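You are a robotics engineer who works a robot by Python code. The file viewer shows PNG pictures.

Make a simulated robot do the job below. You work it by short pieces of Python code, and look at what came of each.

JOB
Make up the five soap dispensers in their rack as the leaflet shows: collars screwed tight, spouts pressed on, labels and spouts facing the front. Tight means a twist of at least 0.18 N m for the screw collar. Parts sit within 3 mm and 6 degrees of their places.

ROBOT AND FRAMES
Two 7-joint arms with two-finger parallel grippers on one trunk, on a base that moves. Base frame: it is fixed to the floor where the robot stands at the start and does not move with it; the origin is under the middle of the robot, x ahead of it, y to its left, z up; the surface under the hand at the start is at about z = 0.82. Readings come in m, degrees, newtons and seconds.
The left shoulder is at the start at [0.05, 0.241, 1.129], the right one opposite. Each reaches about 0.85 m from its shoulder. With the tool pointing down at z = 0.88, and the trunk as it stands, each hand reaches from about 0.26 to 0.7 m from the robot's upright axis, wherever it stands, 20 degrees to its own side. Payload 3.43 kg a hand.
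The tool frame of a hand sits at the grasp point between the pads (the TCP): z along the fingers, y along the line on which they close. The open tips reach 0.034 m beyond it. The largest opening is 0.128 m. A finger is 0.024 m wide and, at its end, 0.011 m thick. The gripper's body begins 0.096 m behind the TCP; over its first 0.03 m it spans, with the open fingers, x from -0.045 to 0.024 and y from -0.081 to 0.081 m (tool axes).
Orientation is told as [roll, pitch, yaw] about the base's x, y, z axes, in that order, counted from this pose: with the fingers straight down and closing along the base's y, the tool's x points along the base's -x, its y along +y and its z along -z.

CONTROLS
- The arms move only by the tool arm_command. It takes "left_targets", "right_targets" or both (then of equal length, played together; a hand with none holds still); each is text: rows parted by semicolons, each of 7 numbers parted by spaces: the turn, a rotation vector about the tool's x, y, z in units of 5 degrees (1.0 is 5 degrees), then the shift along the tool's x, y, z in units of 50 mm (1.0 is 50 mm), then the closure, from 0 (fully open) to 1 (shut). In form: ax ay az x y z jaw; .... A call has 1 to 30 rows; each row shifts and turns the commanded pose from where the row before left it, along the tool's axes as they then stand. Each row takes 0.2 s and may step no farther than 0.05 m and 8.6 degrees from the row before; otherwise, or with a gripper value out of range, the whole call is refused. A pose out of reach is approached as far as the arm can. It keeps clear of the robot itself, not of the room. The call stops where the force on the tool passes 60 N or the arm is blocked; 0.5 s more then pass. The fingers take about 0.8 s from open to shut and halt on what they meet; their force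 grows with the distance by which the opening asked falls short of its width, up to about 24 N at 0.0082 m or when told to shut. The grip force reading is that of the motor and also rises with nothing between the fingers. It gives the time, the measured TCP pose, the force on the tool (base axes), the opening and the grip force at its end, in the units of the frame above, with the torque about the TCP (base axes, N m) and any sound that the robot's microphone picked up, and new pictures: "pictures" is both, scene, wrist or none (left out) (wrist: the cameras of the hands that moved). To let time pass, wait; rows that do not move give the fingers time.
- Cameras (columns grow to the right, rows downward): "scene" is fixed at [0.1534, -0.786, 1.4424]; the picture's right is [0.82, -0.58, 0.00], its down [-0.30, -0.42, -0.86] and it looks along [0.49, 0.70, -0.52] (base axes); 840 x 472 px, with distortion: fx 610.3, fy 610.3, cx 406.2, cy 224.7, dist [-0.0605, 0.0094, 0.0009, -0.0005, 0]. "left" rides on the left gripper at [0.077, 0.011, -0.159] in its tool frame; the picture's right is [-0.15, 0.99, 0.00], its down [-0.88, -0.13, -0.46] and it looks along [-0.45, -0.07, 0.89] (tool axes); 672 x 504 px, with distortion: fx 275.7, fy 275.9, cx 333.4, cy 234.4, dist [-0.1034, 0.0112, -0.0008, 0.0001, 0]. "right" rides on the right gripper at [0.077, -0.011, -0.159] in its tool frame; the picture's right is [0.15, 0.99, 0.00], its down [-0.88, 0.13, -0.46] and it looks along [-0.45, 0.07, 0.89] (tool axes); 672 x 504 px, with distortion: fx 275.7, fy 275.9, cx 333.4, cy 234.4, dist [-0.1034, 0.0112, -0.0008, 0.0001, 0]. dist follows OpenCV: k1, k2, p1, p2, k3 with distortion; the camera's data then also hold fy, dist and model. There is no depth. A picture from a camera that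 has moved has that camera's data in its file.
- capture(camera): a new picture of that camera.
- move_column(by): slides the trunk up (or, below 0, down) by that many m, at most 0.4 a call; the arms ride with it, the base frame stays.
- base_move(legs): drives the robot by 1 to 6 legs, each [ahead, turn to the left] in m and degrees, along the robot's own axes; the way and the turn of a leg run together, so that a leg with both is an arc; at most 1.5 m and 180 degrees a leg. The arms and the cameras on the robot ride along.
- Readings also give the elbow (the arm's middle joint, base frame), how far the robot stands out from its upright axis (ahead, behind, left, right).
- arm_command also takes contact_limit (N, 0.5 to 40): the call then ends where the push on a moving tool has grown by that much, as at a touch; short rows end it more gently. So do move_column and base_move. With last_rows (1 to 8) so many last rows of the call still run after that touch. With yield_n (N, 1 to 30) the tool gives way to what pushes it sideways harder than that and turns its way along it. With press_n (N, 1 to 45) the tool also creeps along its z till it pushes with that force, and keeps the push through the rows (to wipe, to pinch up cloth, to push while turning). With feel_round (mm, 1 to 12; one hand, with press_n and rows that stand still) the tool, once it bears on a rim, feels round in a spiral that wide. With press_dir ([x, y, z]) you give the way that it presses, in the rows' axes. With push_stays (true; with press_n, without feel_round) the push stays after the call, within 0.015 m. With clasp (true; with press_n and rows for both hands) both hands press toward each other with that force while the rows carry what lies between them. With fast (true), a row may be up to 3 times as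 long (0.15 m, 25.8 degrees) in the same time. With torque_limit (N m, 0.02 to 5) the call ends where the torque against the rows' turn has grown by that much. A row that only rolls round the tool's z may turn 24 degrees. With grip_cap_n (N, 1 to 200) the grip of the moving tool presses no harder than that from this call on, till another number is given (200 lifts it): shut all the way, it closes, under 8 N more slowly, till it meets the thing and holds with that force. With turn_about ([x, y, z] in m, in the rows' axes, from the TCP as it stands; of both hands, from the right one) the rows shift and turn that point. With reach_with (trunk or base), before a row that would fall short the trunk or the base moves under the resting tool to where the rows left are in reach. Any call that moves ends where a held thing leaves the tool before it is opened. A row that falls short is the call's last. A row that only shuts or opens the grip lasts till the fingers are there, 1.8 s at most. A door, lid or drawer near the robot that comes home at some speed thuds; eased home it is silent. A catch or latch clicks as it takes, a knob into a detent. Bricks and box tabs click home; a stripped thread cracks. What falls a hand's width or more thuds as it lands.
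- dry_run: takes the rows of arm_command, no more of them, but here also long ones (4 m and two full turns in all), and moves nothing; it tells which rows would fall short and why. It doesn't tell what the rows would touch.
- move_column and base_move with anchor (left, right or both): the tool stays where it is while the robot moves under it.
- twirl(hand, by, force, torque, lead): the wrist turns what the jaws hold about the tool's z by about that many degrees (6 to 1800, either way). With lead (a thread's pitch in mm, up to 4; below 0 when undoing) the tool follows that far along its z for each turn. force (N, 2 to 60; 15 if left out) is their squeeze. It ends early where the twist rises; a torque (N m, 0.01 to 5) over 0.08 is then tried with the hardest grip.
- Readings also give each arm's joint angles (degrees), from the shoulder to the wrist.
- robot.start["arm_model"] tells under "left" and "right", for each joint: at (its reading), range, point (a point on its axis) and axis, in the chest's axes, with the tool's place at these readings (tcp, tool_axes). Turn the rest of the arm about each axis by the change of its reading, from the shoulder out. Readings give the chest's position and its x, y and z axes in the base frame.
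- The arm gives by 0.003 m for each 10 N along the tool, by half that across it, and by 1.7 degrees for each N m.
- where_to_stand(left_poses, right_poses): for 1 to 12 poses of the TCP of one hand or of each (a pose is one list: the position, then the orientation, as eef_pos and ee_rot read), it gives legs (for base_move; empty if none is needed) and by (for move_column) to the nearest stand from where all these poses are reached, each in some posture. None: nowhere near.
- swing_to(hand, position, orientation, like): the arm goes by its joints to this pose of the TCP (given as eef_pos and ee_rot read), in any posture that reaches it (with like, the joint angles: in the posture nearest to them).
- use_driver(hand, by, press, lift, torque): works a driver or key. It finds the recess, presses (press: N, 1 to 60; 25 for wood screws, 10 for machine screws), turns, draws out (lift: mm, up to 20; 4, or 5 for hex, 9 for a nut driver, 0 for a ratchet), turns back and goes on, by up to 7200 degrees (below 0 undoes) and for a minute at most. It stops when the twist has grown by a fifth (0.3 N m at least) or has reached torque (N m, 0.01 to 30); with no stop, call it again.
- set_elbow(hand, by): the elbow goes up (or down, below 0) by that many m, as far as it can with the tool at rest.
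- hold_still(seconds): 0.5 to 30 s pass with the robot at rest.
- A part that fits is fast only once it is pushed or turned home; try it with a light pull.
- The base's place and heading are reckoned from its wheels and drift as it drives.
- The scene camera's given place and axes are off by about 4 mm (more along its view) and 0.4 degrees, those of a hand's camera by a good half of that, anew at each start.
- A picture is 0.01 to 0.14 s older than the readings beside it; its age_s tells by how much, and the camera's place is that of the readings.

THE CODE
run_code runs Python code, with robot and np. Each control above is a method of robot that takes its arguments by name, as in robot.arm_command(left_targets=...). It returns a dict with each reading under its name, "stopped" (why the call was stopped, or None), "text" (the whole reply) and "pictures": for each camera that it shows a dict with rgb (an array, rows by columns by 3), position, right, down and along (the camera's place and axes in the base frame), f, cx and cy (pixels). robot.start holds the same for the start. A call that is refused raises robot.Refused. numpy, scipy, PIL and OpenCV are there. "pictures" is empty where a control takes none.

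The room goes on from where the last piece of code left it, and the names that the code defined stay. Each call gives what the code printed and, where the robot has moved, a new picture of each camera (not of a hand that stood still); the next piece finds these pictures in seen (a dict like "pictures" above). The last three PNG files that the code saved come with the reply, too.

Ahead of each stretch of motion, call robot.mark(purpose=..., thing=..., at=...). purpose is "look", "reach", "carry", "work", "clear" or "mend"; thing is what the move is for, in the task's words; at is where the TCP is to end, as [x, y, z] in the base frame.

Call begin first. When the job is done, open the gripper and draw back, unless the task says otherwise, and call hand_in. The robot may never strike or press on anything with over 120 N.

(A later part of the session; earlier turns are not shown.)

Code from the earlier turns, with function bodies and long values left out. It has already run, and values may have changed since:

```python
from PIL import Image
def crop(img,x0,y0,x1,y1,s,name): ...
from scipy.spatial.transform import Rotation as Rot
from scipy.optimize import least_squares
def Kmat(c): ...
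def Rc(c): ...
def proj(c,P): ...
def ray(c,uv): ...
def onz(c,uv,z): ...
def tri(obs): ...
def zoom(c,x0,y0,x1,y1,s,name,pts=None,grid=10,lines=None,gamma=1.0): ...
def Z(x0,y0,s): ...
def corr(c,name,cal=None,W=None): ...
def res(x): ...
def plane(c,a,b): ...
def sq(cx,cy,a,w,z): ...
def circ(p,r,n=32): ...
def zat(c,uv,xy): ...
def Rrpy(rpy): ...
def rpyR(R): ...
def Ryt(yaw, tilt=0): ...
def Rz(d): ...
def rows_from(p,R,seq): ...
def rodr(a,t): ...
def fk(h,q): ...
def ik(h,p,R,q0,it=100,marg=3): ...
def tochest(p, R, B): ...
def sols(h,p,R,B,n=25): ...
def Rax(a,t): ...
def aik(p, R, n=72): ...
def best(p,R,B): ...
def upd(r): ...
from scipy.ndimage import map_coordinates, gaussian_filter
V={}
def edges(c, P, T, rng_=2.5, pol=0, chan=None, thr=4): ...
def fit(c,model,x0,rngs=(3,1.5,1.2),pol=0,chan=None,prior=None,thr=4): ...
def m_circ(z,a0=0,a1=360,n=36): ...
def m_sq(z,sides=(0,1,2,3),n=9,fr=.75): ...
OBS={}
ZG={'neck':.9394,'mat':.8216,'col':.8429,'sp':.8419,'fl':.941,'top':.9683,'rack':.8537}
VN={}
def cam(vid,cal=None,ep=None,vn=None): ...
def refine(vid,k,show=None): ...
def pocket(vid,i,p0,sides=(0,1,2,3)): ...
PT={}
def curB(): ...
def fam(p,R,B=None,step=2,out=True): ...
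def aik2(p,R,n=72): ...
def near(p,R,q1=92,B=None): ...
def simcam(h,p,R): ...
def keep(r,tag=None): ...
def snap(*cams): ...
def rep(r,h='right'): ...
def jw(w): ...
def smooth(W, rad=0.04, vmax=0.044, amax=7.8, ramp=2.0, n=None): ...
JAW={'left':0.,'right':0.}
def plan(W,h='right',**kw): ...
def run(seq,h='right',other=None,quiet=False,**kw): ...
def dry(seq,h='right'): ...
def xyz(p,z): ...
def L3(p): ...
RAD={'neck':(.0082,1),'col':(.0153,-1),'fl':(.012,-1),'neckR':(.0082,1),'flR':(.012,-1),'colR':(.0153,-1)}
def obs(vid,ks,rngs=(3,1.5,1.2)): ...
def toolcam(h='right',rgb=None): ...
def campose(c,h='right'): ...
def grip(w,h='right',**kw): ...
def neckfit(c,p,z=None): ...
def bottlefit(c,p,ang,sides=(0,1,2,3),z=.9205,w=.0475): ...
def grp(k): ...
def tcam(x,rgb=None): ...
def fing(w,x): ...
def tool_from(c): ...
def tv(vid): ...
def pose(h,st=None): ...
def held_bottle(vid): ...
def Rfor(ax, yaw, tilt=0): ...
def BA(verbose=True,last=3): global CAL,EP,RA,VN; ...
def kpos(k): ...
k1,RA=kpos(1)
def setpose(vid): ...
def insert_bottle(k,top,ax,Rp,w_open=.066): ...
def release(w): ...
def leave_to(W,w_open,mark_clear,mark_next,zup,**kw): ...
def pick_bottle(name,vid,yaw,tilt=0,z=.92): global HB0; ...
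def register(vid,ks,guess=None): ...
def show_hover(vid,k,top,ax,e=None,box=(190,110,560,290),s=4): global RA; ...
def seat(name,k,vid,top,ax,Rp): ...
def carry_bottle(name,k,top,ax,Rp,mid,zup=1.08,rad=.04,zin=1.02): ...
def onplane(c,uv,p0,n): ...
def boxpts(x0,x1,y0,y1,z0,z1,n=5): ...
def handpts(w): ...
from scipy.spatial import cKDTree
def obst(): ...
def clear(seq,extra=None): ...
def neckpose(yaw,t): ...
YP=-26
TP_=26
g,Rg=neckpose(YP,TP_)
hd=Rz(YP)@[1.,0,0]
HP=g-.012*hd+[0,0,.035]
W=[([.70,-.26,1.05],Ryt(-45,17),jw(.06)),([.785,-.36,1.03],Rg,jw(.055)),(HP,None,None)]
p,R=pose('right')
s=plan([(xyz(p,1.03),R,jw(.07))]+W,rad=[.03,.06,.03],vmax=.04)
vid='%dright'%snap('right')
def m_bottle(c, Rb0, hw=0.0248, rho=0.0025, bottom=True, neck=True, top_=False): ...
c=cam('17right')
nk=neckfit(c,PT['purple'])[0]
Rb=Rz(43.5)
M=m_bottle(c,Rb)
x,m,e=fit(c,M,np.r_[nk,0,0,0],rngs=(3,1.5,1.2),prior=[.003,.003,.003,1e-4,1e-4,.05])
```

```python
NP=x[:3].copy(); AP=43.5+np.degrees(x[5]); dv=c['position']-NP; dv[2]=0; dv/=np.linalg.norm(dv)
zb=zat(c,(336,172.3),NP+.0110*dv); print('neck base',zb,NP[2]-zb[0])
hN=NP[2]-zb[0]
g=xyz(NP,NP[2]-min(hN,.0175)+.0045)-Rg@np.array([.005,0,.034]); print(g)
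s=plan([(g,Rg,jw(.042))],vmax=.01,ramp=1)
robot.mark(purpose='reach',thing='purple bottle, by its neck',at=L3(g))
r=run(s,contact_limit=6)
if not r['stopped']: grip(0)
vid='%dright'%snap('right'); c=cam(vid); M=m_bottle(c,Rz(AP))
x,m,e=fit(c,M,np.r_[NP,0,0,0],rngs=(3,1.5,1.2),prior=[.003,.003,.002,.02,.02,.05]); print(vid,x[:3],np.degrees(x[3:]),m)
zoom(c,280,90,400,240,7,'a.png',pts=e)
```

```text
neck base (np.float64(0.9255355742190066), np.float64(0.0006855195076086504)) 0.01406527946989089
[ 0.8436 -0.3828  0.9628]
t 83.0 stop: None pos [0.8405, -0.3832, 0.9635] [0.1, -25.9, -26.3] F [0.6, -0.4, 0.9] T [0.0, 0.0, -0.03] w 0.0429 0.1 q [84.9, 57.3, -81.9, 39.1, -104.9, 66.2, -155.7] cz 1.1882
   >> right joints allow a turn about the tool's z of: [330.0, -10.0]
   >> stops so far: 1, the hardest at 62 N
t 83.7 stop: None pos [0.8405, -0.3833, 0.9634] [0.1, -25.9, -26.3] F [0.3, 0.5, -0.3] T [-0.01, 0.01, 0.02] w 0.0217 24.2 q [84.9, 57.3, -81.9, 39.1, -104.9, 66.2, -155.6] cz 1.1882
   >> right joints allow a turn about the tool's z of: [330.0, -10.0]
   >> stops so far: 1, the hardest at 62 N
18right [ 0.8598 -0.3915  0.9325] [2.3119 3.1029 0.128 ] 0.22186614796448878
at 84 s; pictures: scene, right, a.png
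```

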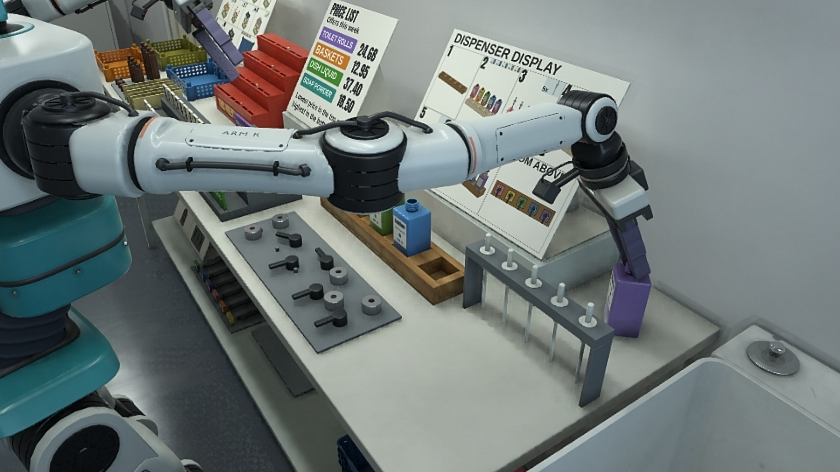

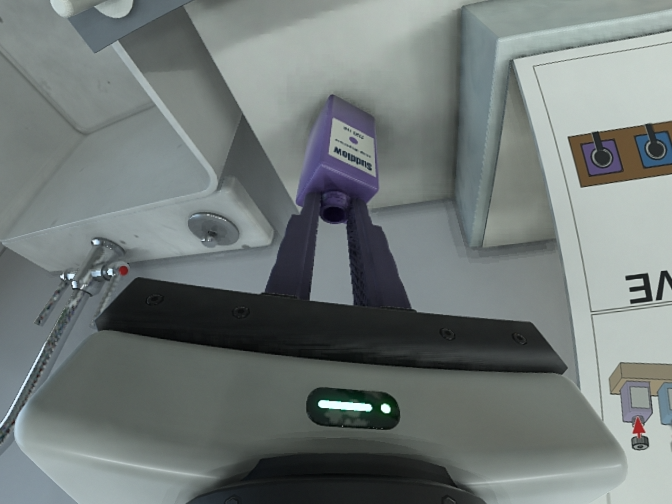

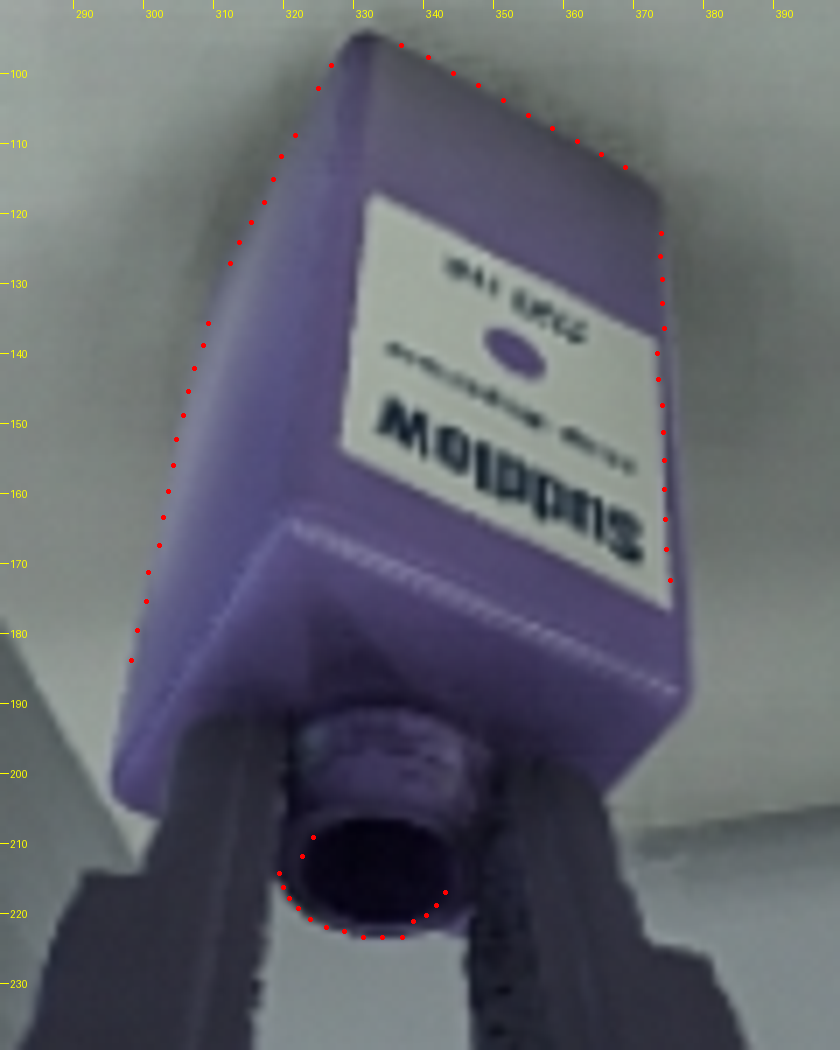

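```python
def labpts(l):
    y0,y1,z0,z1=l; P=[];T=[]
    for s in np.linspace(.1,.9,10):
        P+=[[y0+(y1-y0)*s,.0249,z0],[y0+(y1-y0)*s,.0249,z1],[y0,.0249,z0+(z1-z0)*s],[y1,.0249,z0+(z1-z0)*s]]; T+=[[1,0,0],[1,0,0],[0,0,1],[0,0,1]]
    return np.array(P,float),np.array(T,float)
c17=cam('17right'); Rb=Rz(AP); a=Z(280,80,8)
cs=[Rb.T@(onplane(c17,a(*q),NP+Rb@[0,.0249,0],Rb[:,1])-NP) for q in[(437,248),(727,402),(738,660),(407,494)]]; print(np.array(cs))
l0=[(cs[0][0]+cs[3][0])/2,(cs[1][0]+cs[2][0])/2,(cs[0][2]+cs[1][2])/2,(cs[2][2]+cs[3][2])/2]
LAB,m,e=fit(c17,lambda l:(labpts(l)[0]@Rb.T+NP,labpts(l)[1]@Rb.T),l0,rngs=(1.2,1.2)); print(LAB,m)
def m_bl(c,Rb0):
    M=m_bottle(c,Rb0)
    def f(x):
        P,T=M(x); R=Rot.from_rotvec(x[3:6]).as_matrix()@Rb0; Pl,Tl=labpts(LAB)
        lab=Pl@R.T+x[:3]; d=cKDTree(proj(c,lab)).query(proj(c,P))[0]
        if not hasattr(f,'k'): f.k=d>4
        return np.vstack([P[f.k],lab]),np.vstack([T[f.k],Tl@R.T])
    return f
def gam(c,g=.6):
    d=dict(c); d['rgb']=255*(c['rgb']/255.)**g; return d
c=gam(cam('18right')); M=m_bl(c,Rb)
x,m,e=fit(c,M,np.r_[NP,0,0,0],rngs=(1.5,1.2,1.0),prior=[.003,.003,.002,.02,.02,.05]); print(x[:3],np.degrees(x[3:]),m)
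zoom(cam('18right'),280,90,400,240,7,'a.png',pts=e,gamma=.6)
pp,RR=tool_from(c); HBp=RR.T@(x[:3]-pp); HBR=RR.T@Rot.from_rotvec(x[3:]).as_matrix()@Rb; print(HBp,HBR)
```

```text
[[-0.02    0.0249 -0.0787]
 [ 0.0204  0.0249 -0.079 ]
 [ 0.0209  0.0249 -0.0286]
 [-0.0195  0.0249 -0.0288]]
[-0.0198  0.0204 -0.079  -0.0287] 0.09098797409191518
[ 0.8487 -0.3844  0.9423] [-1.6531 -2.7433 -0.1932] 0.2080191476766336
[0.0021 0.0002 0.0193] [[-0.3102  0.8685 -0.3867]
 [ 0.9407  0.3392  0.0072]
 [ 0.1374 -0.3615 -0.9222]]
at 84 s; pictures: a.png
```

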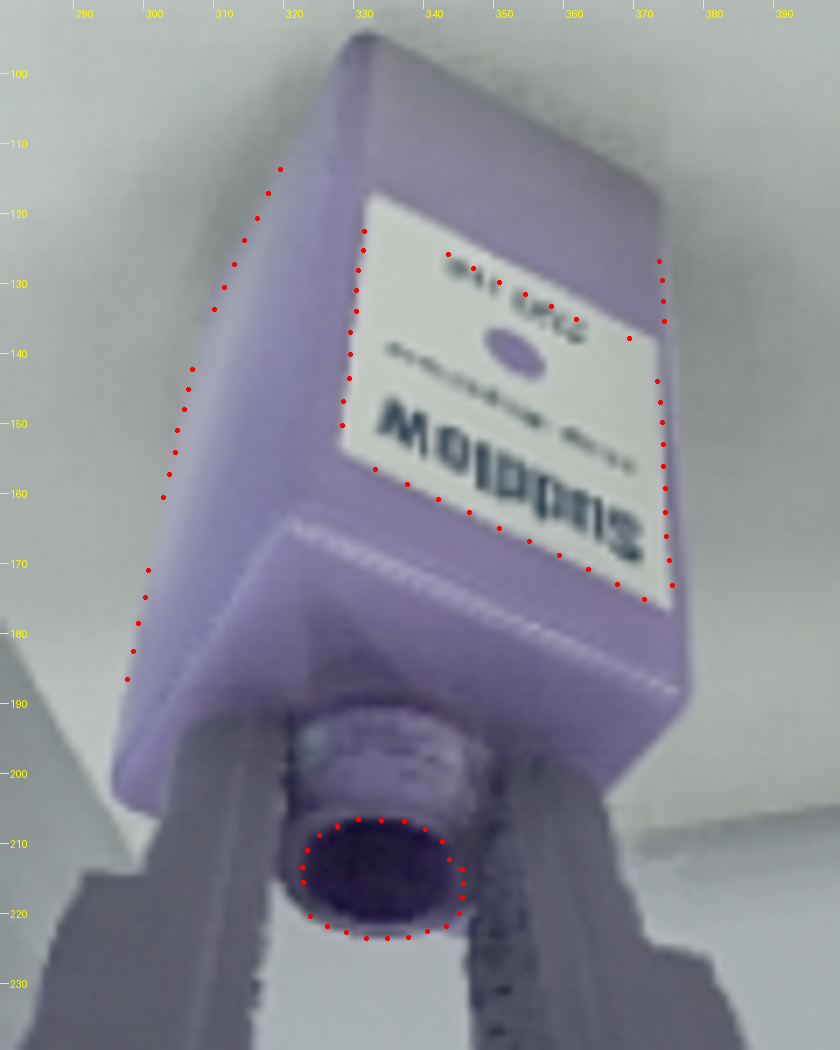

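```python
from scipy.ndimage import spline_filter
_SC={}
def spl(rgb):
    k=id(rgb)
    if k not in _SC or _SC[k][0] is not rgb:
        if len(_SC)>6: _SC.clear()
        _SC[k]=(rgb,[spline_filter(rgb[...,i].astype(float),3) for i in range(3)])
    return _SC[k][1]
def edges(c,P,T,rng_=2.5,pol=0,chan=None,thr=4,Bv=None):
    u=proj(c,P); t=proj(c,P+1e-4*T)-u; t/=np.linalg.norm(t,axis=1)[:,None]; n=np.c_[t[:,1],-t[:,0]]
    S=spl(c['rgb']); s=np.arange(-rng_-1,rng_+1.01,.125); prof=0
    for o in(-.5,0,.5):
        X=u[:,None,:]+s[None,:,None]*n[:,None,:]+o*t[:,None,:]
        prof=prof+np.stack([map_coordinates(S[k],[X[...,1],X[...,0]],order=3,prefilter=False,mode='nearest') for k in range(3)],-1)/3
    g=(prof[:,8:]-prof[:,:-8]); ss=s[4:-4]; m=np.linalg.norm(g,axis=2)/1.73
    if Bv is not None:
        sg=np.sign(((proj(c,P+1e-4*Bv)-u)*n).sum(1))*(np.linalg.norm(Bv,axis=1)>0)
        m=np.where(sg[:,None]!=0,sg[:,None]*g.mean(2),m)
    m=m*np.exp(-.5*(ss/(1.5*rng_))**2)
    i=m.argmax(1); ok=(m.max(1)>thr)&(i>0)&(i<len(ss)-1)
    return u+ss[i][:,None]*n,n,ok,m.max(1)
def fit(c,model,x0,rngs=(3,1.5,1.2),pol=0,chan=None,prior=None,thr=4,xp=None):
    x=np.array(x0,float); xp=x.copy() if xp is None else np.array(xp)
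    for rg in rngs:
        o=model(x); e,n,ok,m=edges(c,o[0],o[1],rg,thr=thr,Bv=o[2] if len(o)>2 else None)
        def f(x):
            r=((proj(c,model(x)[0])-e)*n).sum(1)[ok]
            return np.r_[r,(x-xp)/np.array(prior)*.3] if prior is not None else r
        s=least_squares(f,x,loss='cauchy',f_scale=.4,x_scale=1e-3); x=s.x
    return x,np.median(np.abs(s.fun)),e[ok]
def m_bl(c,Rb0):
    M=m_bottle(c,Rb0)
    def f(x):
        P,T=M(x); R=Rot.from_rotvec(x[3:6]).as_matrix()@Rb0; Pl,Tl=labpts(LAB); lab=Pl@R.T+x[:3]
        Bv=np.zeros_like(P); Bv[:24]=P[:24]-x[:3]
        if not hasattr(f,'k'): f.k=cKDTree(proj(c,lab)).query(proj(c,P))[0]>4.5
        return np.vstack([P[f.k],lab]),np.vstack([T[f.k],Tl@R.T]),np.vstack([Bv[f.k],lab.mean(0)-lab])
    return f
a=Z(280,90,7); cuv=np.array([a(372,193),a(657,340),a(671,610),a(340,448),a(378,870)])
cP=np.array([[LAB[0],.0249,LAB[2]],[LAB[1],.0249,LAB[2]],[LAB[1],.0249,LAB[3]],[LAB[0],.0249,LAB[3]],[0,0,0]])
c=gam(cam('18right')); xp=np.r_[NP,0,0,0]; pri=np.array([.002,.002,.001,.02,.02,.05])
s=least_squares(lambda x:np.r_[(proj(c,cP@(Rot.from_rotvec(x[3:]).as_matrix()@Rb).T+x[:3])-cuv).ravel(),.3*(x-xp)/pri],xp,x_scale=1e-3); print(s.x[:3],np.degrees(s.x[3:]),s.fun)
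x,m,e=fit(c,m_bl(c,Rb),s.x,rngs=(1.2,1.0),prior=pri,xp=xp); print(x[:3],np.degrees(x[3:]),m)
zoom(cam('18right'),280,90,400,240,7,'a.png',pts=e,gamma=.6)
pp,RR=tool_from(c); HBp=RR.T@(x[:3]-pp); HBR=RR.T@Rot.from_rotvec(x[3:]).as_matrix()@Rb; print(HBp,HBR)
```

```text
[ 0.8512 -0.3861  0.9384] [ 0.0847 -0.2893 -0.5761] [ 0.0348 -0.249  -0.0056  0.2863  0.0016 -0.2411 -0.0827  0.0812  0.0416  0.2066 -0.2538  0.1858 -0.353   0.0222 -0.0757 -0.0603]
[ 0.8519 -0.3862  0.938 ] [ 0.195   0.0311 -0.1633] 0.13624842584123054
[ 0.0007 -0.      0.0247] [[-0.3047  0.8451 -0.4392]
 [ 0.9408  0.339  -0.0004]
 [ 0.1485 -0.4134 -0.8984]]
at 84 s; pictures: a.png
```

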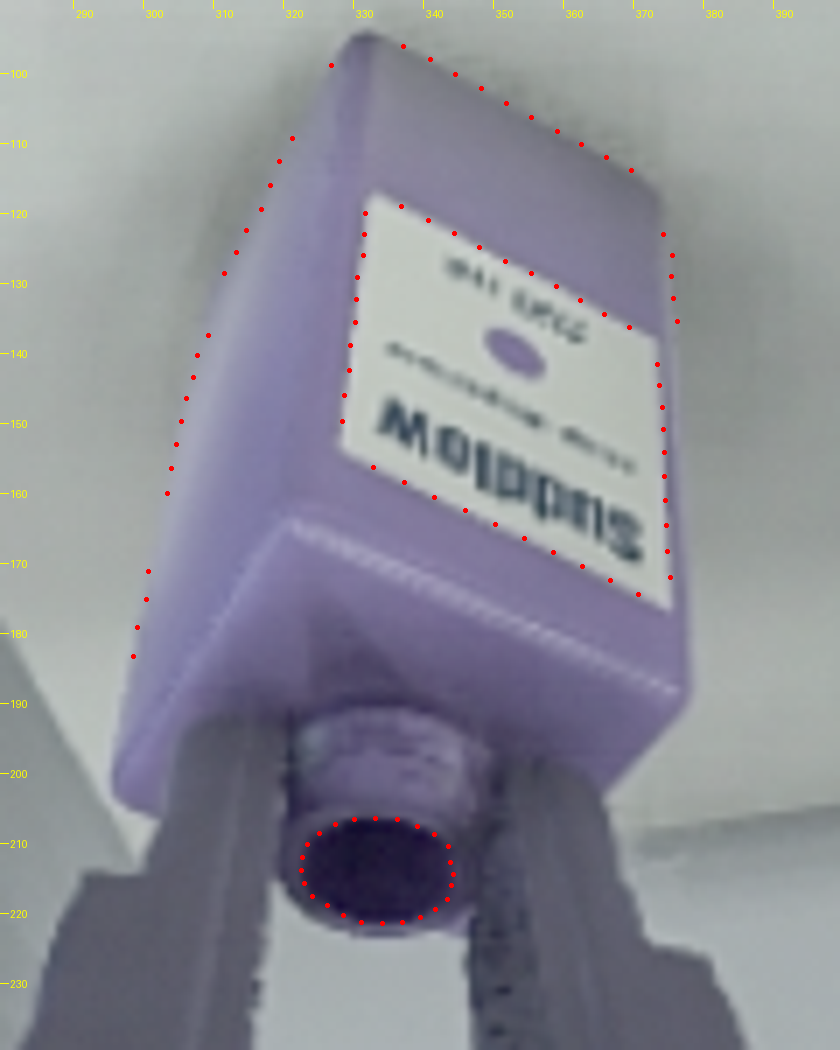

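```python
Rp=Rz(RA+90)@HBR.T; print(rpyR(Rp))
top=HBp; ax=-HBR[:,2]; bot=top+.12*ax
K=kpos(5)[0]; hov=xyz(K,ZG['rack']+.010)-Rp@bot; p,R=pose('right')
ex=boxpts(-.025,.025,-.025,.025,-.12,-.02)@HBR.T+HBp
s=plan([(p+[-.003,0,.04],R),([.785,-.365,1.145],R),([.69,-.27,1.145],Ryt(0,26)),(xyz(hov,1.135),Rp),(hov,Rp)],rad=[.02,.04,.05,.04],vmax=.032,ramp=2.5)
d=dry(s); cl=clear(s,ex); print(len(s),d,cl)
if d.startswith('every') and min(v[0] for v in cl.values())>.015:
    robot.mark(purpose='carry',thing='purple bottle to pocket 5 of the rack',at=L3(hov-[0,0,.038]))
    r=run(s); vid='%dright'%snap('right'); print(vid)
    c=cam(vid); zoom(c,0,0,672,330,2,'a.png',pts=proj(c,np.array([PT[k] for k in PT if k[0] in 'kcnf'])),grid=50)
```

```text
[ -0.0276 -26.0545  17.5866]
20 every row is in reach {'leaf': (np.float64(0.033), 0), 'pumps': (np.float64(0.032), 12)}
t 88.1 stop: None pos [0.6755, -0.1352, 1.008] [0.1, -26.2, 17.4] F [0.3, 0.2, -0.2] T [-0.03, 0.02, -0.03] w 0.0216 23.5 q [88.1, 79.5, -82.5, 112.3, -101.3, 72.6, -149.0] cz 1.1899
   >> right joints allow a turn about the tool's z of: [320.0, -20.0]
   >> stops so far: 1, the hardest at 62 N
19right
at 88 s; pictures: scene, right, a.png
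```

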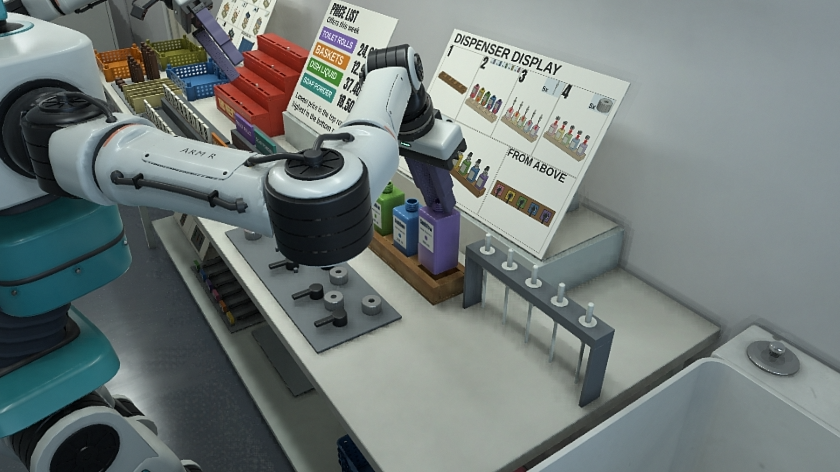

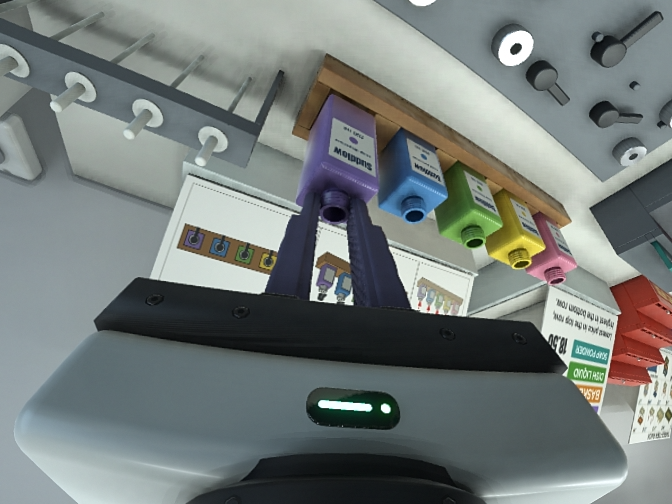

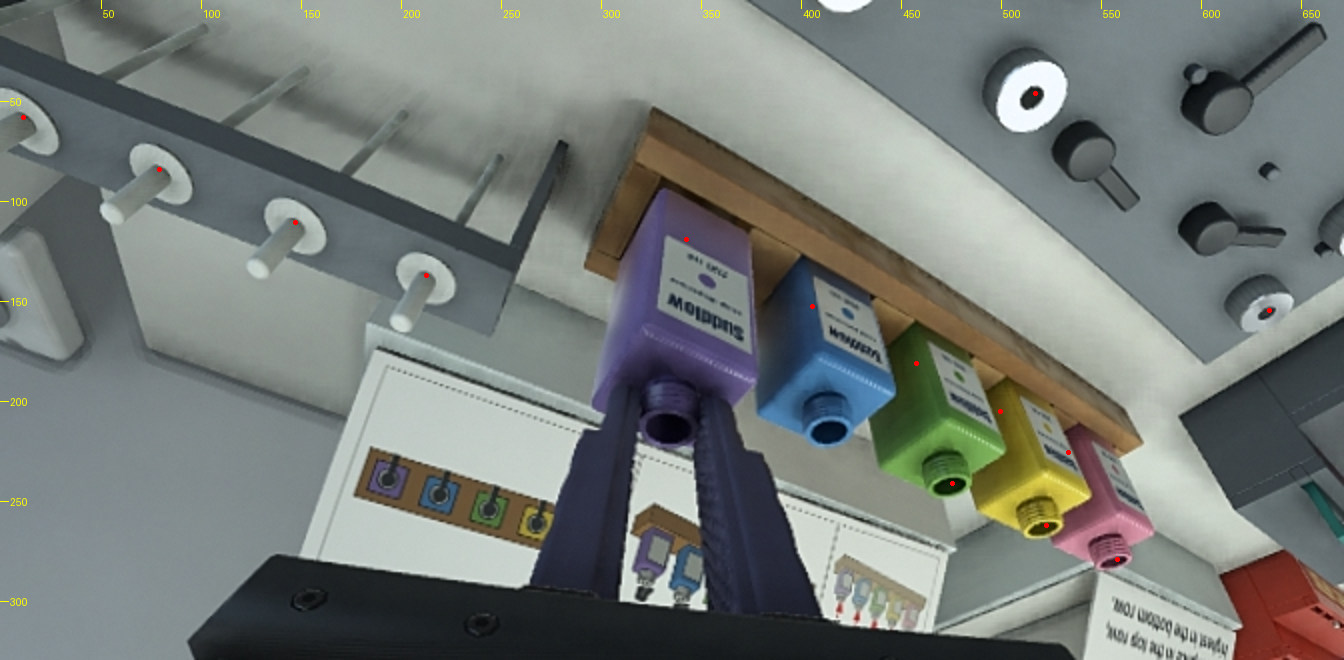

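```python
POL={'neck':1,'neckR':1,'fl':-1,'flR':-1,'col':-1,'colR':-1}
def m_circp(z,pol,**kw):
    M=m_circ(z,**kw)
    def f(x):
        P,T=M(x); return P,T,pol*(P-[x[0],x[1],z])
    return f
def obs(vid,ks,rngs=(3,1.5,1.2),quiet=False):
    c=cam(vid); E=[]; out=[]
    for k in ks:
        g=grp(k); z=ZG[g]; p=PT[k]
        if g=='rack':
            x,m,e=fit(c,m_sq(z),[p[0],p[1],np.radians(RA),.0517],rngs=rngs,prior=[.005,.005,.02,.001]); ex=x[3]
        else:
            x,m,e=fit(c,m_circp(z,POL[g]),[p[0],p[1],RAD[g][0]],rngs=rngs,prior=[.003,.003,.0003]); ex=x[2]
            if abs(ex-RAD[g][0])>.0006 or m>.25: out.append('%s BAD r%.1f m%.2f'%(k,ex*1000,m)); OBS.pop((vid,k),None); continue
        OBS[vid,k]=proj(c,[x[0],x[1],z])[0]; out.append('%s %s r%.1f m%.2f'%(k,((x[:2]-p[:2])*1000).round(1),ex*1000,m)); E.append(e)
    if not quiet: print(vid,' | '.join(out))
    return np.vstack(E) if E else None
def register(vid,ks,guess=None):
    if guess is not None: VN[vid]=VN[guess].copy()
    obs(vid,ks,rngs=(4,2,1.2),quiet=True); BA(verbose=False)
    e=obs(vid,ks,rngs=(1.5,1.2)); BA(last=1); return e
PT['n4']=xyz(kpos(4)[0],ZG['neckR'])
e=register('19right',['f1','f2','f3','c3','c2','n2','n3','n4'])
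c=gam(cam('19right')); pp,RR=tool_from(c); Rb=RR@HBR; xp=np.r_[pp+RR@HBp,0,0,0]
x,m,e2=fit(c,m_bl(c,Rb),xp,rngs=(1.2,1.0),prior=[.0005,.0005,.0005,.01,.01,.02]); print((x[:3]-xp[:3])*1000,np.degrees(x[3:]),m)
show_hover('19right',5,top,ax,np.vstack([e,e2]),box=(190,40,490,260),s=4)
d=V['19right'][1]['rgb'][90:225,290:385].astype(float); d0=V['18right'][1]['rgb'][90:225,290:385].astype(float)
Image.fromarray(np.hstack([d0,d]).astype(np.uint8)).resize((190*6,135*6),Image.BICUBIC).save('b.png')
```

```text
19right f1 [-0. -0.] r11.5 m0.08 | f2 [0. 0.] r11.5 m0.06 | f3 [0. 0.] r11.5 m0.06 | c3 [-0.  0.] r15.2 m0.10 | c2 [-0.  0.] r15.1 m0.16 | n2 [0. 0.] r8.1 m0.07 | n3 [-0. -0.] r8.2 m0.06 | n4 [0. 0.] r8.2 m0.06
rms 0.54 {'col': 0.8422, 'fl': 0.9401, 'mat': 0.8219, 'neck': 0.9395, 'neckR': 0.9455, 'rack': 0.854, 'sp': 0.8412, 'top': 0.9669} cal [ 0.   -0.09  0.13] [-0.2  -1.24 -0.93]
  19right [-0.03 -0.04 -0.02] [-1.56  0.28  0.  ]
[ 0.2296  0.1169 -0.2024] [-0.1989  0.2578 -0.1669] 0.12007665231757729
RA -2.2349713030791927 bottom [ 0.6865 -0.1322  0.8643] pocket [ 0.6885 -0.1313  0.854 ] corr mm [  2.    0.9 -10.3] [  0.0429 -26.2121  17.4057]
at 88 s; pictures: a.png, b.png
```

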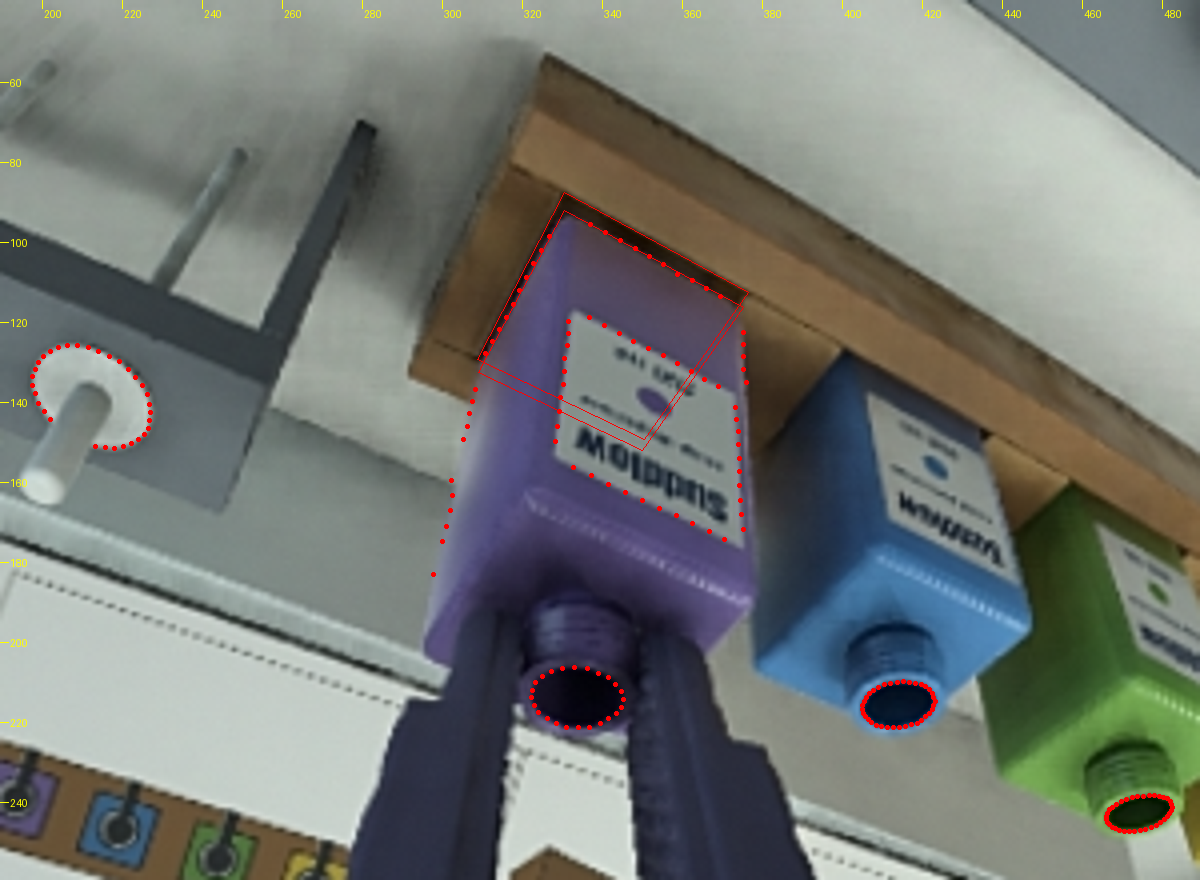

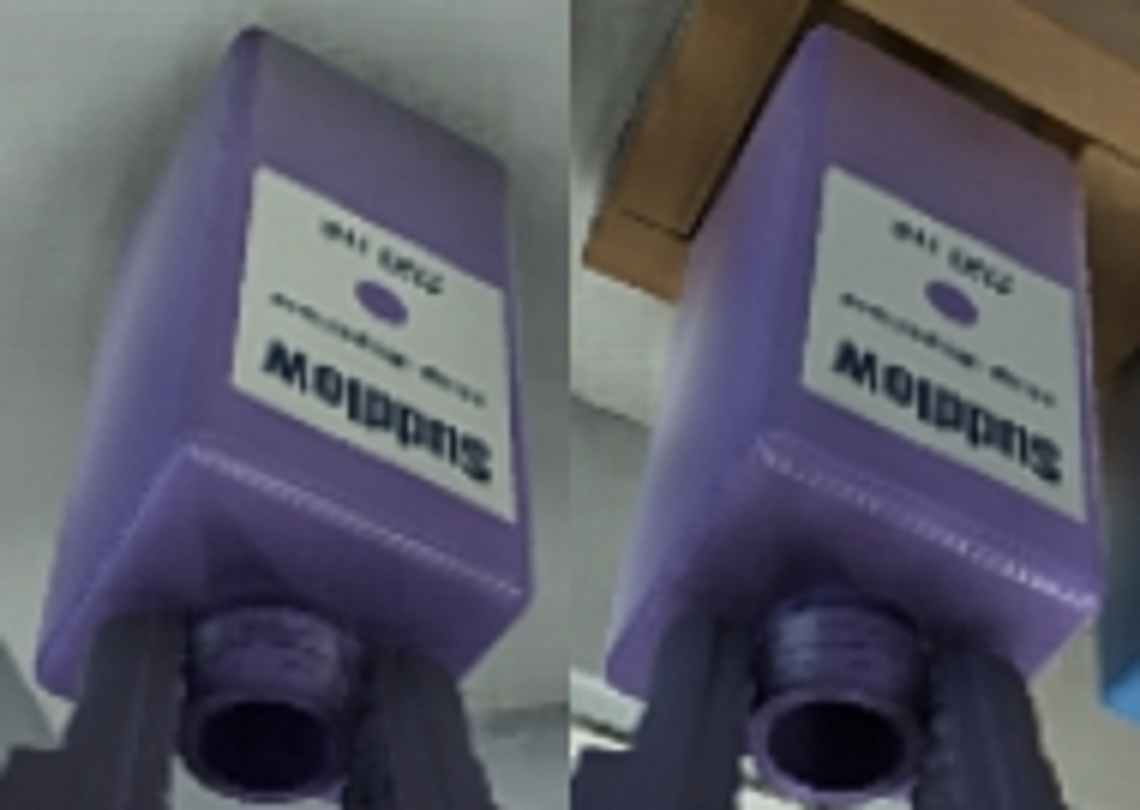

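```python
ZF=ZG['rack']-.0283
Rb2=Rot.from_rotvec(.6*x[3:]).as_matrix()@Rb; HBR=RR.T@Rb2; HBp=HBp+.6*RR.T@(x[:3]-xp[:3]); top=HBp; ax=-HBR[:,2]
Rp=Rz(RA+90)@HBR.T
def insert_bottle(k,top,ax,Rp,w_open=.066):
    bot=top+.12*ax; K=kpos(k)[0]; p,R=pose('right'); zb=(p+R@bot)[2]
    zs=[max(zb-.002,ZG['rack']+.004),ZG['rack']+.003]+list(np.linspace(ZG['rack']-.000,ZF+.004,7))+list(ZF+np.array([.002,.0005,-.001,-.002]))
    seq=[(xyz(K,z)-Rp@bot,Rp,1.) for z in zs]
    r=run(seq,contact_limit=5); p,R=pose('right'); print('bottom now',p+R@bot,'floor',ZF); return r
ok=seat('purple',5,'19right',top,ax,Rp); print(ok)
```

```text
t 90.9 stop: None pos [0.677, -0.1341, 0.9685] [0.1, -26.2, 17.8] F [-0.3, -0.1, 0.5] T [-0.06, 0.04, 0.0] w 0.0216 24.0 q [83.5, 79.4, -84.7, 111.9, -104.8, 66.7, -148.4] cz 1.1899
   >> right joints allow a turn about the tool's z of: [320.0, -20.0]
   >> stops so far: 1, the hardest at 62 N
bottom now [ 0.6894 -0.1311  0.825 ] floor 0.8256737839481325
True
at 91 s; pictures: scene, right
```

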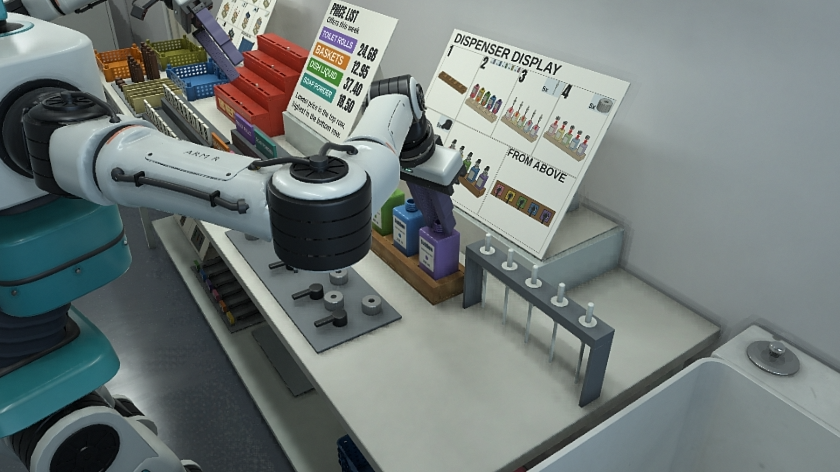

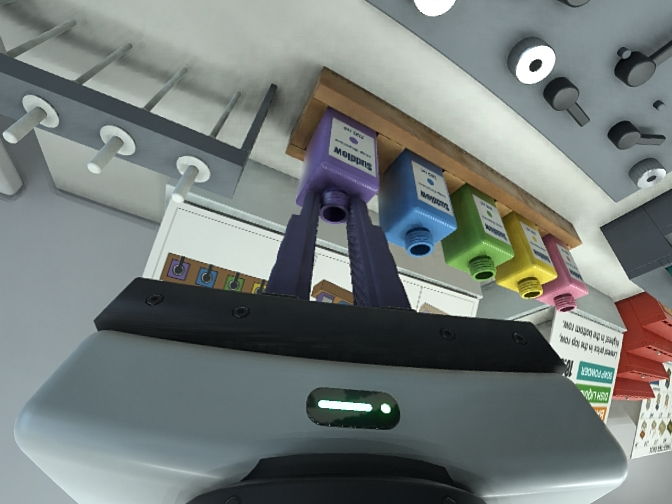

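```python
RPU=Ryt(-30,15)
def pumppose(j,dz=0): return xyz(PT['f%d'%j],ZG['fl']+.0065+dz)-RPU@np.array([.003,0,.034])
for j in(1,5): print(near(pumppose(j),RPU,90).round(),near(pumppose(j,.135),RPU,100).round())
print(near(xyz(kpos(1)[0],1.12),RPU,100).round())
h=pumppose(1,.030)
r=leave_to([(h+[0,0,.006],RPU,jw(.034)),(h,None,None)],.036,'purple bottle',dict(purpose='reach',thing='pump 1',at=L3(pumppose(1))),1.017,rad=[.025,.015],vmax=.03)
vid='%dright'%snap('right'); PT['n5']=xyz(kpos(5)[0],ZG['neckR'])
e=register(vid,['f1','f2','f3','f4','f5','n5','n4','n3','c5'])
zoom(cam(vid),130,60,560,300,3,'a.png',pts=e,grid=20)
```

```text
[  90.   74.  -87.   95. -103.   87. -115.] [ 100.   68.  -75.   88. -101.  108. -120.]
[  89.   85.  -85.   71.  -99.   81. -149.] [ 100.   78.  -71.   63. -109.  103. -155.]
[ 100.    3.  -73.   51. -109.  110.  -92.]
t 91.7 stop: None pos [0.6783, -0.1353, 0.9677] [0.1, -26.1, 17.8] F [0.4, 0.2, 0.0] T [0.0, 0.0, -0.02] w 0.0355 0.1 q [83.4, 79.3, -84.7, 111.9, -104.9, 66.6, -148.3] cz 1.1899
   >> right joints allow a turn about the tool's z of: [320.0, -20.0]
   >> stops so far: 1, the hardest at 62 N
10 every row is in reach
t 94.3 stop: None pos [0.6918, -0.2285, 1.0107] [0.3, -15.2, -30.0] F [-0.6, 0.5, -0.2] T [-0.01, 0.01, -0.02] w 0.0345 0.0 q [92.3, 73.6, -84.1, 94.8, -102.4, 91.3, -115.4] cz 1.1897
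   >> right joints allow a turn about the tool's z of: [290.0, -50.0]
   >> stops so far: 1, the hardest at 62 N
20right f1 [0.1 0.1] r11.5 m0.06 | f2 [0.  0.1] r11.5 m0.10 | f3 [0.1 0. ] r11.6 m0.07 | f4 [-0.1 -0. ] r11.5 m0.06 | f5 [-0.   0.1] r11.5 m0.06 | n5 [ 0. -0.] r8.3 m0.06 | n4 [0. 0.] r8.4 m0.06 | n3 [ 0.2 -0. ] r8.1 m0.18 | c5 [0. 0.] r15.3 m0.00
rms 0.56 {'col': 0.8422, 'fl': 0.9401, 'mat': 0.8219, 'neck': 0.9396, 'neckR': 0.9454, 'rack': 0.854, 'sp': 0.8412, 'top': 0.967} cal [ 0.04 -0.09  0.11] [-0.29 -1.41 -1.15]
  20right [ 0.02 -0.36  0.05] [-2.23 -0.35  0.06]
at 94 s; pictures: scene, right, a.png
```

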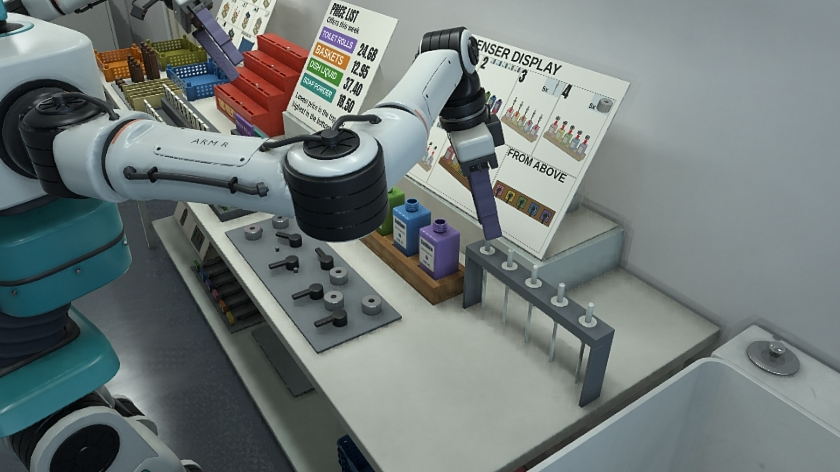

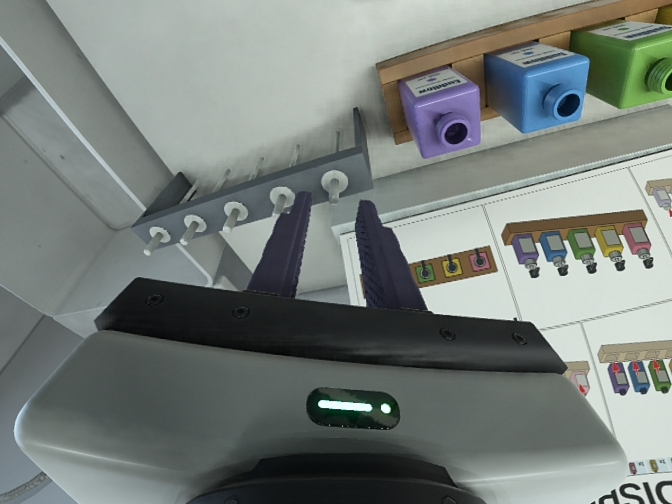

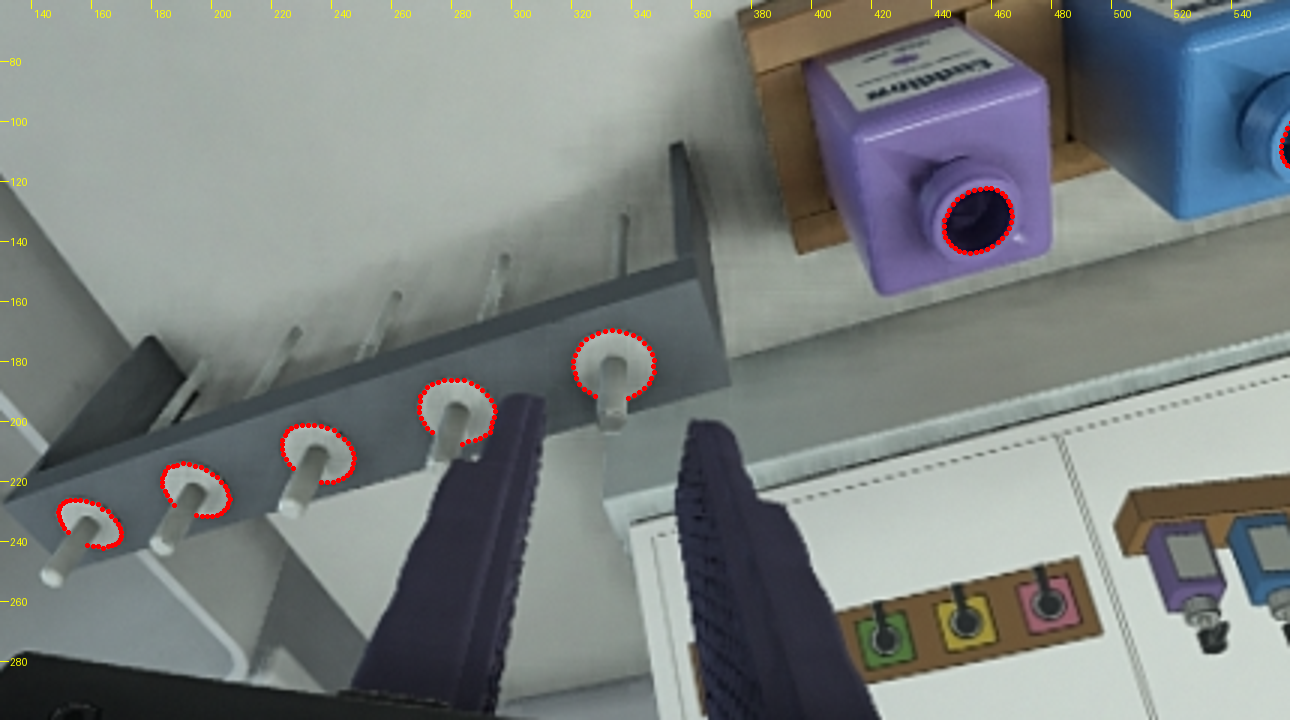

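```python
def obs(vid,ks,rngs=(3,1.5,1.2),quiet=False):
    c=cam(vid); E=[]; out=[]
    for k in ks:
        g=grp(k); z=ZG[g]; p=PT[k]; uv=proj(c,p)[0]; OBS.pop((vid,k),None)
        if not(8<uv[0]<c['rgb'].shape[1]-8 and 8<uv[1]<c['rgb'].shape[0]-8): continue
        x,m,e=fit(c,m_circp(z,POL[g]),[p[0],p[1],RAD[g][0]],rngs=rngs,prior=[.003,.003,.0003]); ex=x[2]
        if abs(ex-RAD[g][0])>.0006 or m>.25 or len(e)<22: out.append('%s BAD r%.1f m%.2f'%(k,ex*1000,m)); continue
        OBS[vid,k]=proj(c,[x[0],x[1],z])[0]; out.append('%s %s m%.2f'%(k,((x[:2]-p[:2])*1000).round(1),m)); E.append(e)
    if not quiet: print(vid,' | '.join(out))
    return np.vstack(E) if E else None
e=register('20right',['f1','f2','f3','f4','f5','n5','n4','n3','c5'])
def pick_pump(j,vid):
    setpose(vid); g=pumppose(j)
    robot.mark(purpose='reach',thing='pump %d'%j,at=L3(g))
    r=run(plan([(g,RPU,jw(.026))],vmax=.01,ramp=1),contact_limit=6)
    if r['stopped']: return None
    r=grip(0); return '%dright'%snap('right')
vid=pick_pump(1,'20right')
e=register(vid,['f2','f3','f4','f5','n5','n4'],'20right')
c=cam(vid); pp,RR=tool_from(c); print(pp,pumppose(1),rpyR(RR))
zoom(c,280,110,400,250,7,'a.png',lines=[proj(c,circ(PT['f1'],.0115))],pts=proj(c,[xyz(PT['f1'],.83),xyz(PT['f1'],.967)]))
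```

```text
20right f1 [0.  0.1] m0.06 | f2 [-0. -0.] m0.09 | f3 [ 0.1 -0.1] m0.07 | f4 [-0.1 -0.1] m0.06 | f5 [0.  0.1] m0.05 | n5 [-0. -0.] m0.09 | n4 [ 0. -0.] m0.06
rms 0.54 {'col': 0.8421, 'fl': 0.94, 'mat': 0.8219, 'neck': 0.9395, 'neckR': 0.9455, 'rack': 0.8539, 'sp': 0.8411, 'top': 0.9669} cal [-0.   -0.09  0.13] [-0.29 -1.26 -1.03]
  20right [0.01 0.03 0.06] [-0.92 -0.41  0.76]
t 95.9 stop: None pos [0.6927, -0.2314, 0.9821] [0.3, -14.6, -30.2] F [0.0, 0.5, 0.2] T [-0.02, 0.06, 0.0] w 0.0255 0.1 q [88.9, 74.0, -85.3, 94.6, -103.2, 87.2, -115.2] cz 1.1897
   >> right joints allow a turn about the tool's z of: [280.0, -50.0]
   >> stops so far: 1, the hardest at 62 N
t 96.5 stop: None pos [0.693, -0.231, 0.982] [0.3, -14.6, -30.2] F [-0.2, 0.5, 0.1] T [-0.03, -0.02, 0.0] w 0.0067 23.9 q [88.9, 73.9, -85.3, 94.6, -103.2, 87.2, -115.1] cz 1.1897
   >> right joints allow a turn about the tool's z of: [280.0, -50.0]
   >> stops so far: 1, the hardest at 62 N
21right f2 [ 0. -0.] m0.09 | f3 [ 0.1 -0. ] m0.08 | f4 [-0.1  0. ] m0.06 | f5 [-0.  0.] m0.05 | n5 [0. 0.] m0.07 | n4 [-0. -0.] m0.07
rms 0.53 {'col': 0.8423, 'fl': 0.9402, 'mat': 0.822, 'neck': 0.9397, 'neckR': 0.9456, 'rack': 0.8541, 'sp': 0.8413, 'top': 0.9671} cal [-0.01 -0.09  0.13] [-0.27 -1.27 -1.06]
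  21right [ 0.04  0.05 -0.02] [-0.17  0.11 -1.51]
[ 0.6949 -0.2302  0.9798] [ 0.6944 -0.2298  0.9803] [  0.1414 -14.6703 -30.1079]
at 96 s; pictures: scene, right, a.png
```

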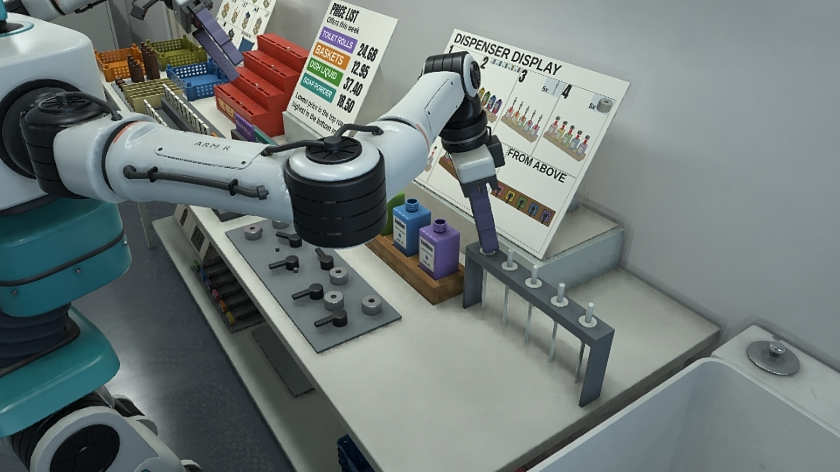

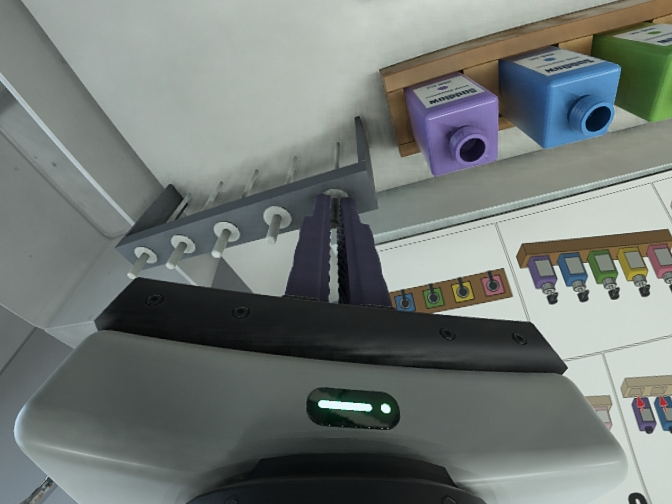

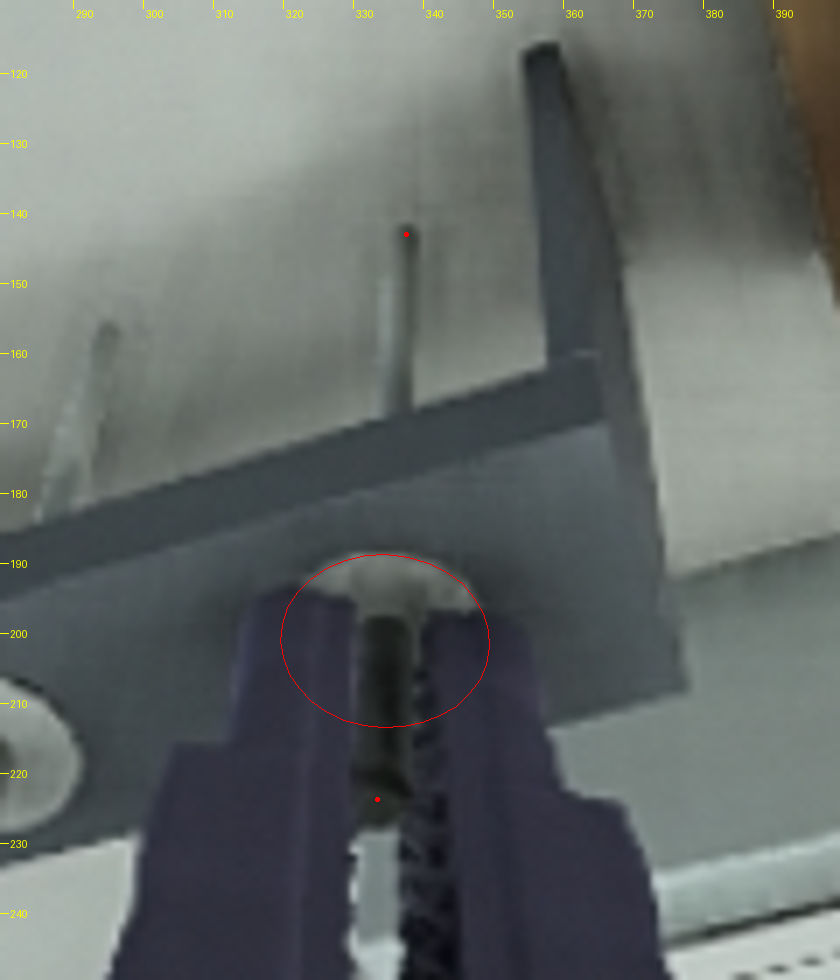

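```python
def held_pump(j,vid):
    pp,RR=setpose(vid); fp=RR.T@(PT['f%d'%j]-pp); ax=RR.T@np.array([0,0,-1.]); print('held',fp,ax); fp[1]=0; ax[1]=0
    return fp,ax
def carry_pump(j,k,fp,ax):
    p,R=pose('right'); Rp=Rfor(ax,-30,15); N=PT['n%d'%k]; hov=N+[0,0,.110+.009]-Rp@fp
    zt=p[2]+.142
    s=plan([(xyz(p,zt),R),(xyz(hov,zt),Rp),(hov,Rp)],rad=[.022,.016],vmax=.036,ramp=3); d=dry(s); print(len(s),d)
    if not d.startswith('every'): return None
    robot.mark(purpose='carry',thing='pump %d into bottle %d'%(j,k),at=L3(N+[0,0,.002]-Rp@fp))
    r=run(s); return '%dright'%snap('right','left','scene')
fp,ax=held_pump(1,vid)
vid=carry_pump(1,1,fp,ax); print(vid)
c=cam(vid); pp,RR=tool_from(c)
zoom(c,270,100,400,250,7,'a.png',lines=[proj(c,circ(PT['n1'],.0083))],pts=proj(c,[pp+RR@(fp+ax*t) for t in(0,.02,.04,.06,.08,.11)]))
cl=cam(vid.replace('right','left')); zoom(cl,220,130,350,290,6,'b.png')
```

```text
held [0.0049 0.0001 0.0397] [ 0.2533 -0.0024  0.9674]
19 every row is in reach
t 100.6 stop: None pos [0.6945, 0.1986, 1.1037] [-0.1, -14.8, -30.0] F [0.6, 0.1, -0.2] T [0.01, 0.04, 0.01] w 0.0068 24.2 q [106.8, 4.3, -91.3, 54.0, -91.2, 100.7, -87.8] cz 1.1881
   >> right joints allow a turn about the tool's z of: [260.0, -80.0]
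   >> stops so far: 1, the hardest at 62 N
22right
at 101 s; pictures: scene, right, a.png, b.png
```

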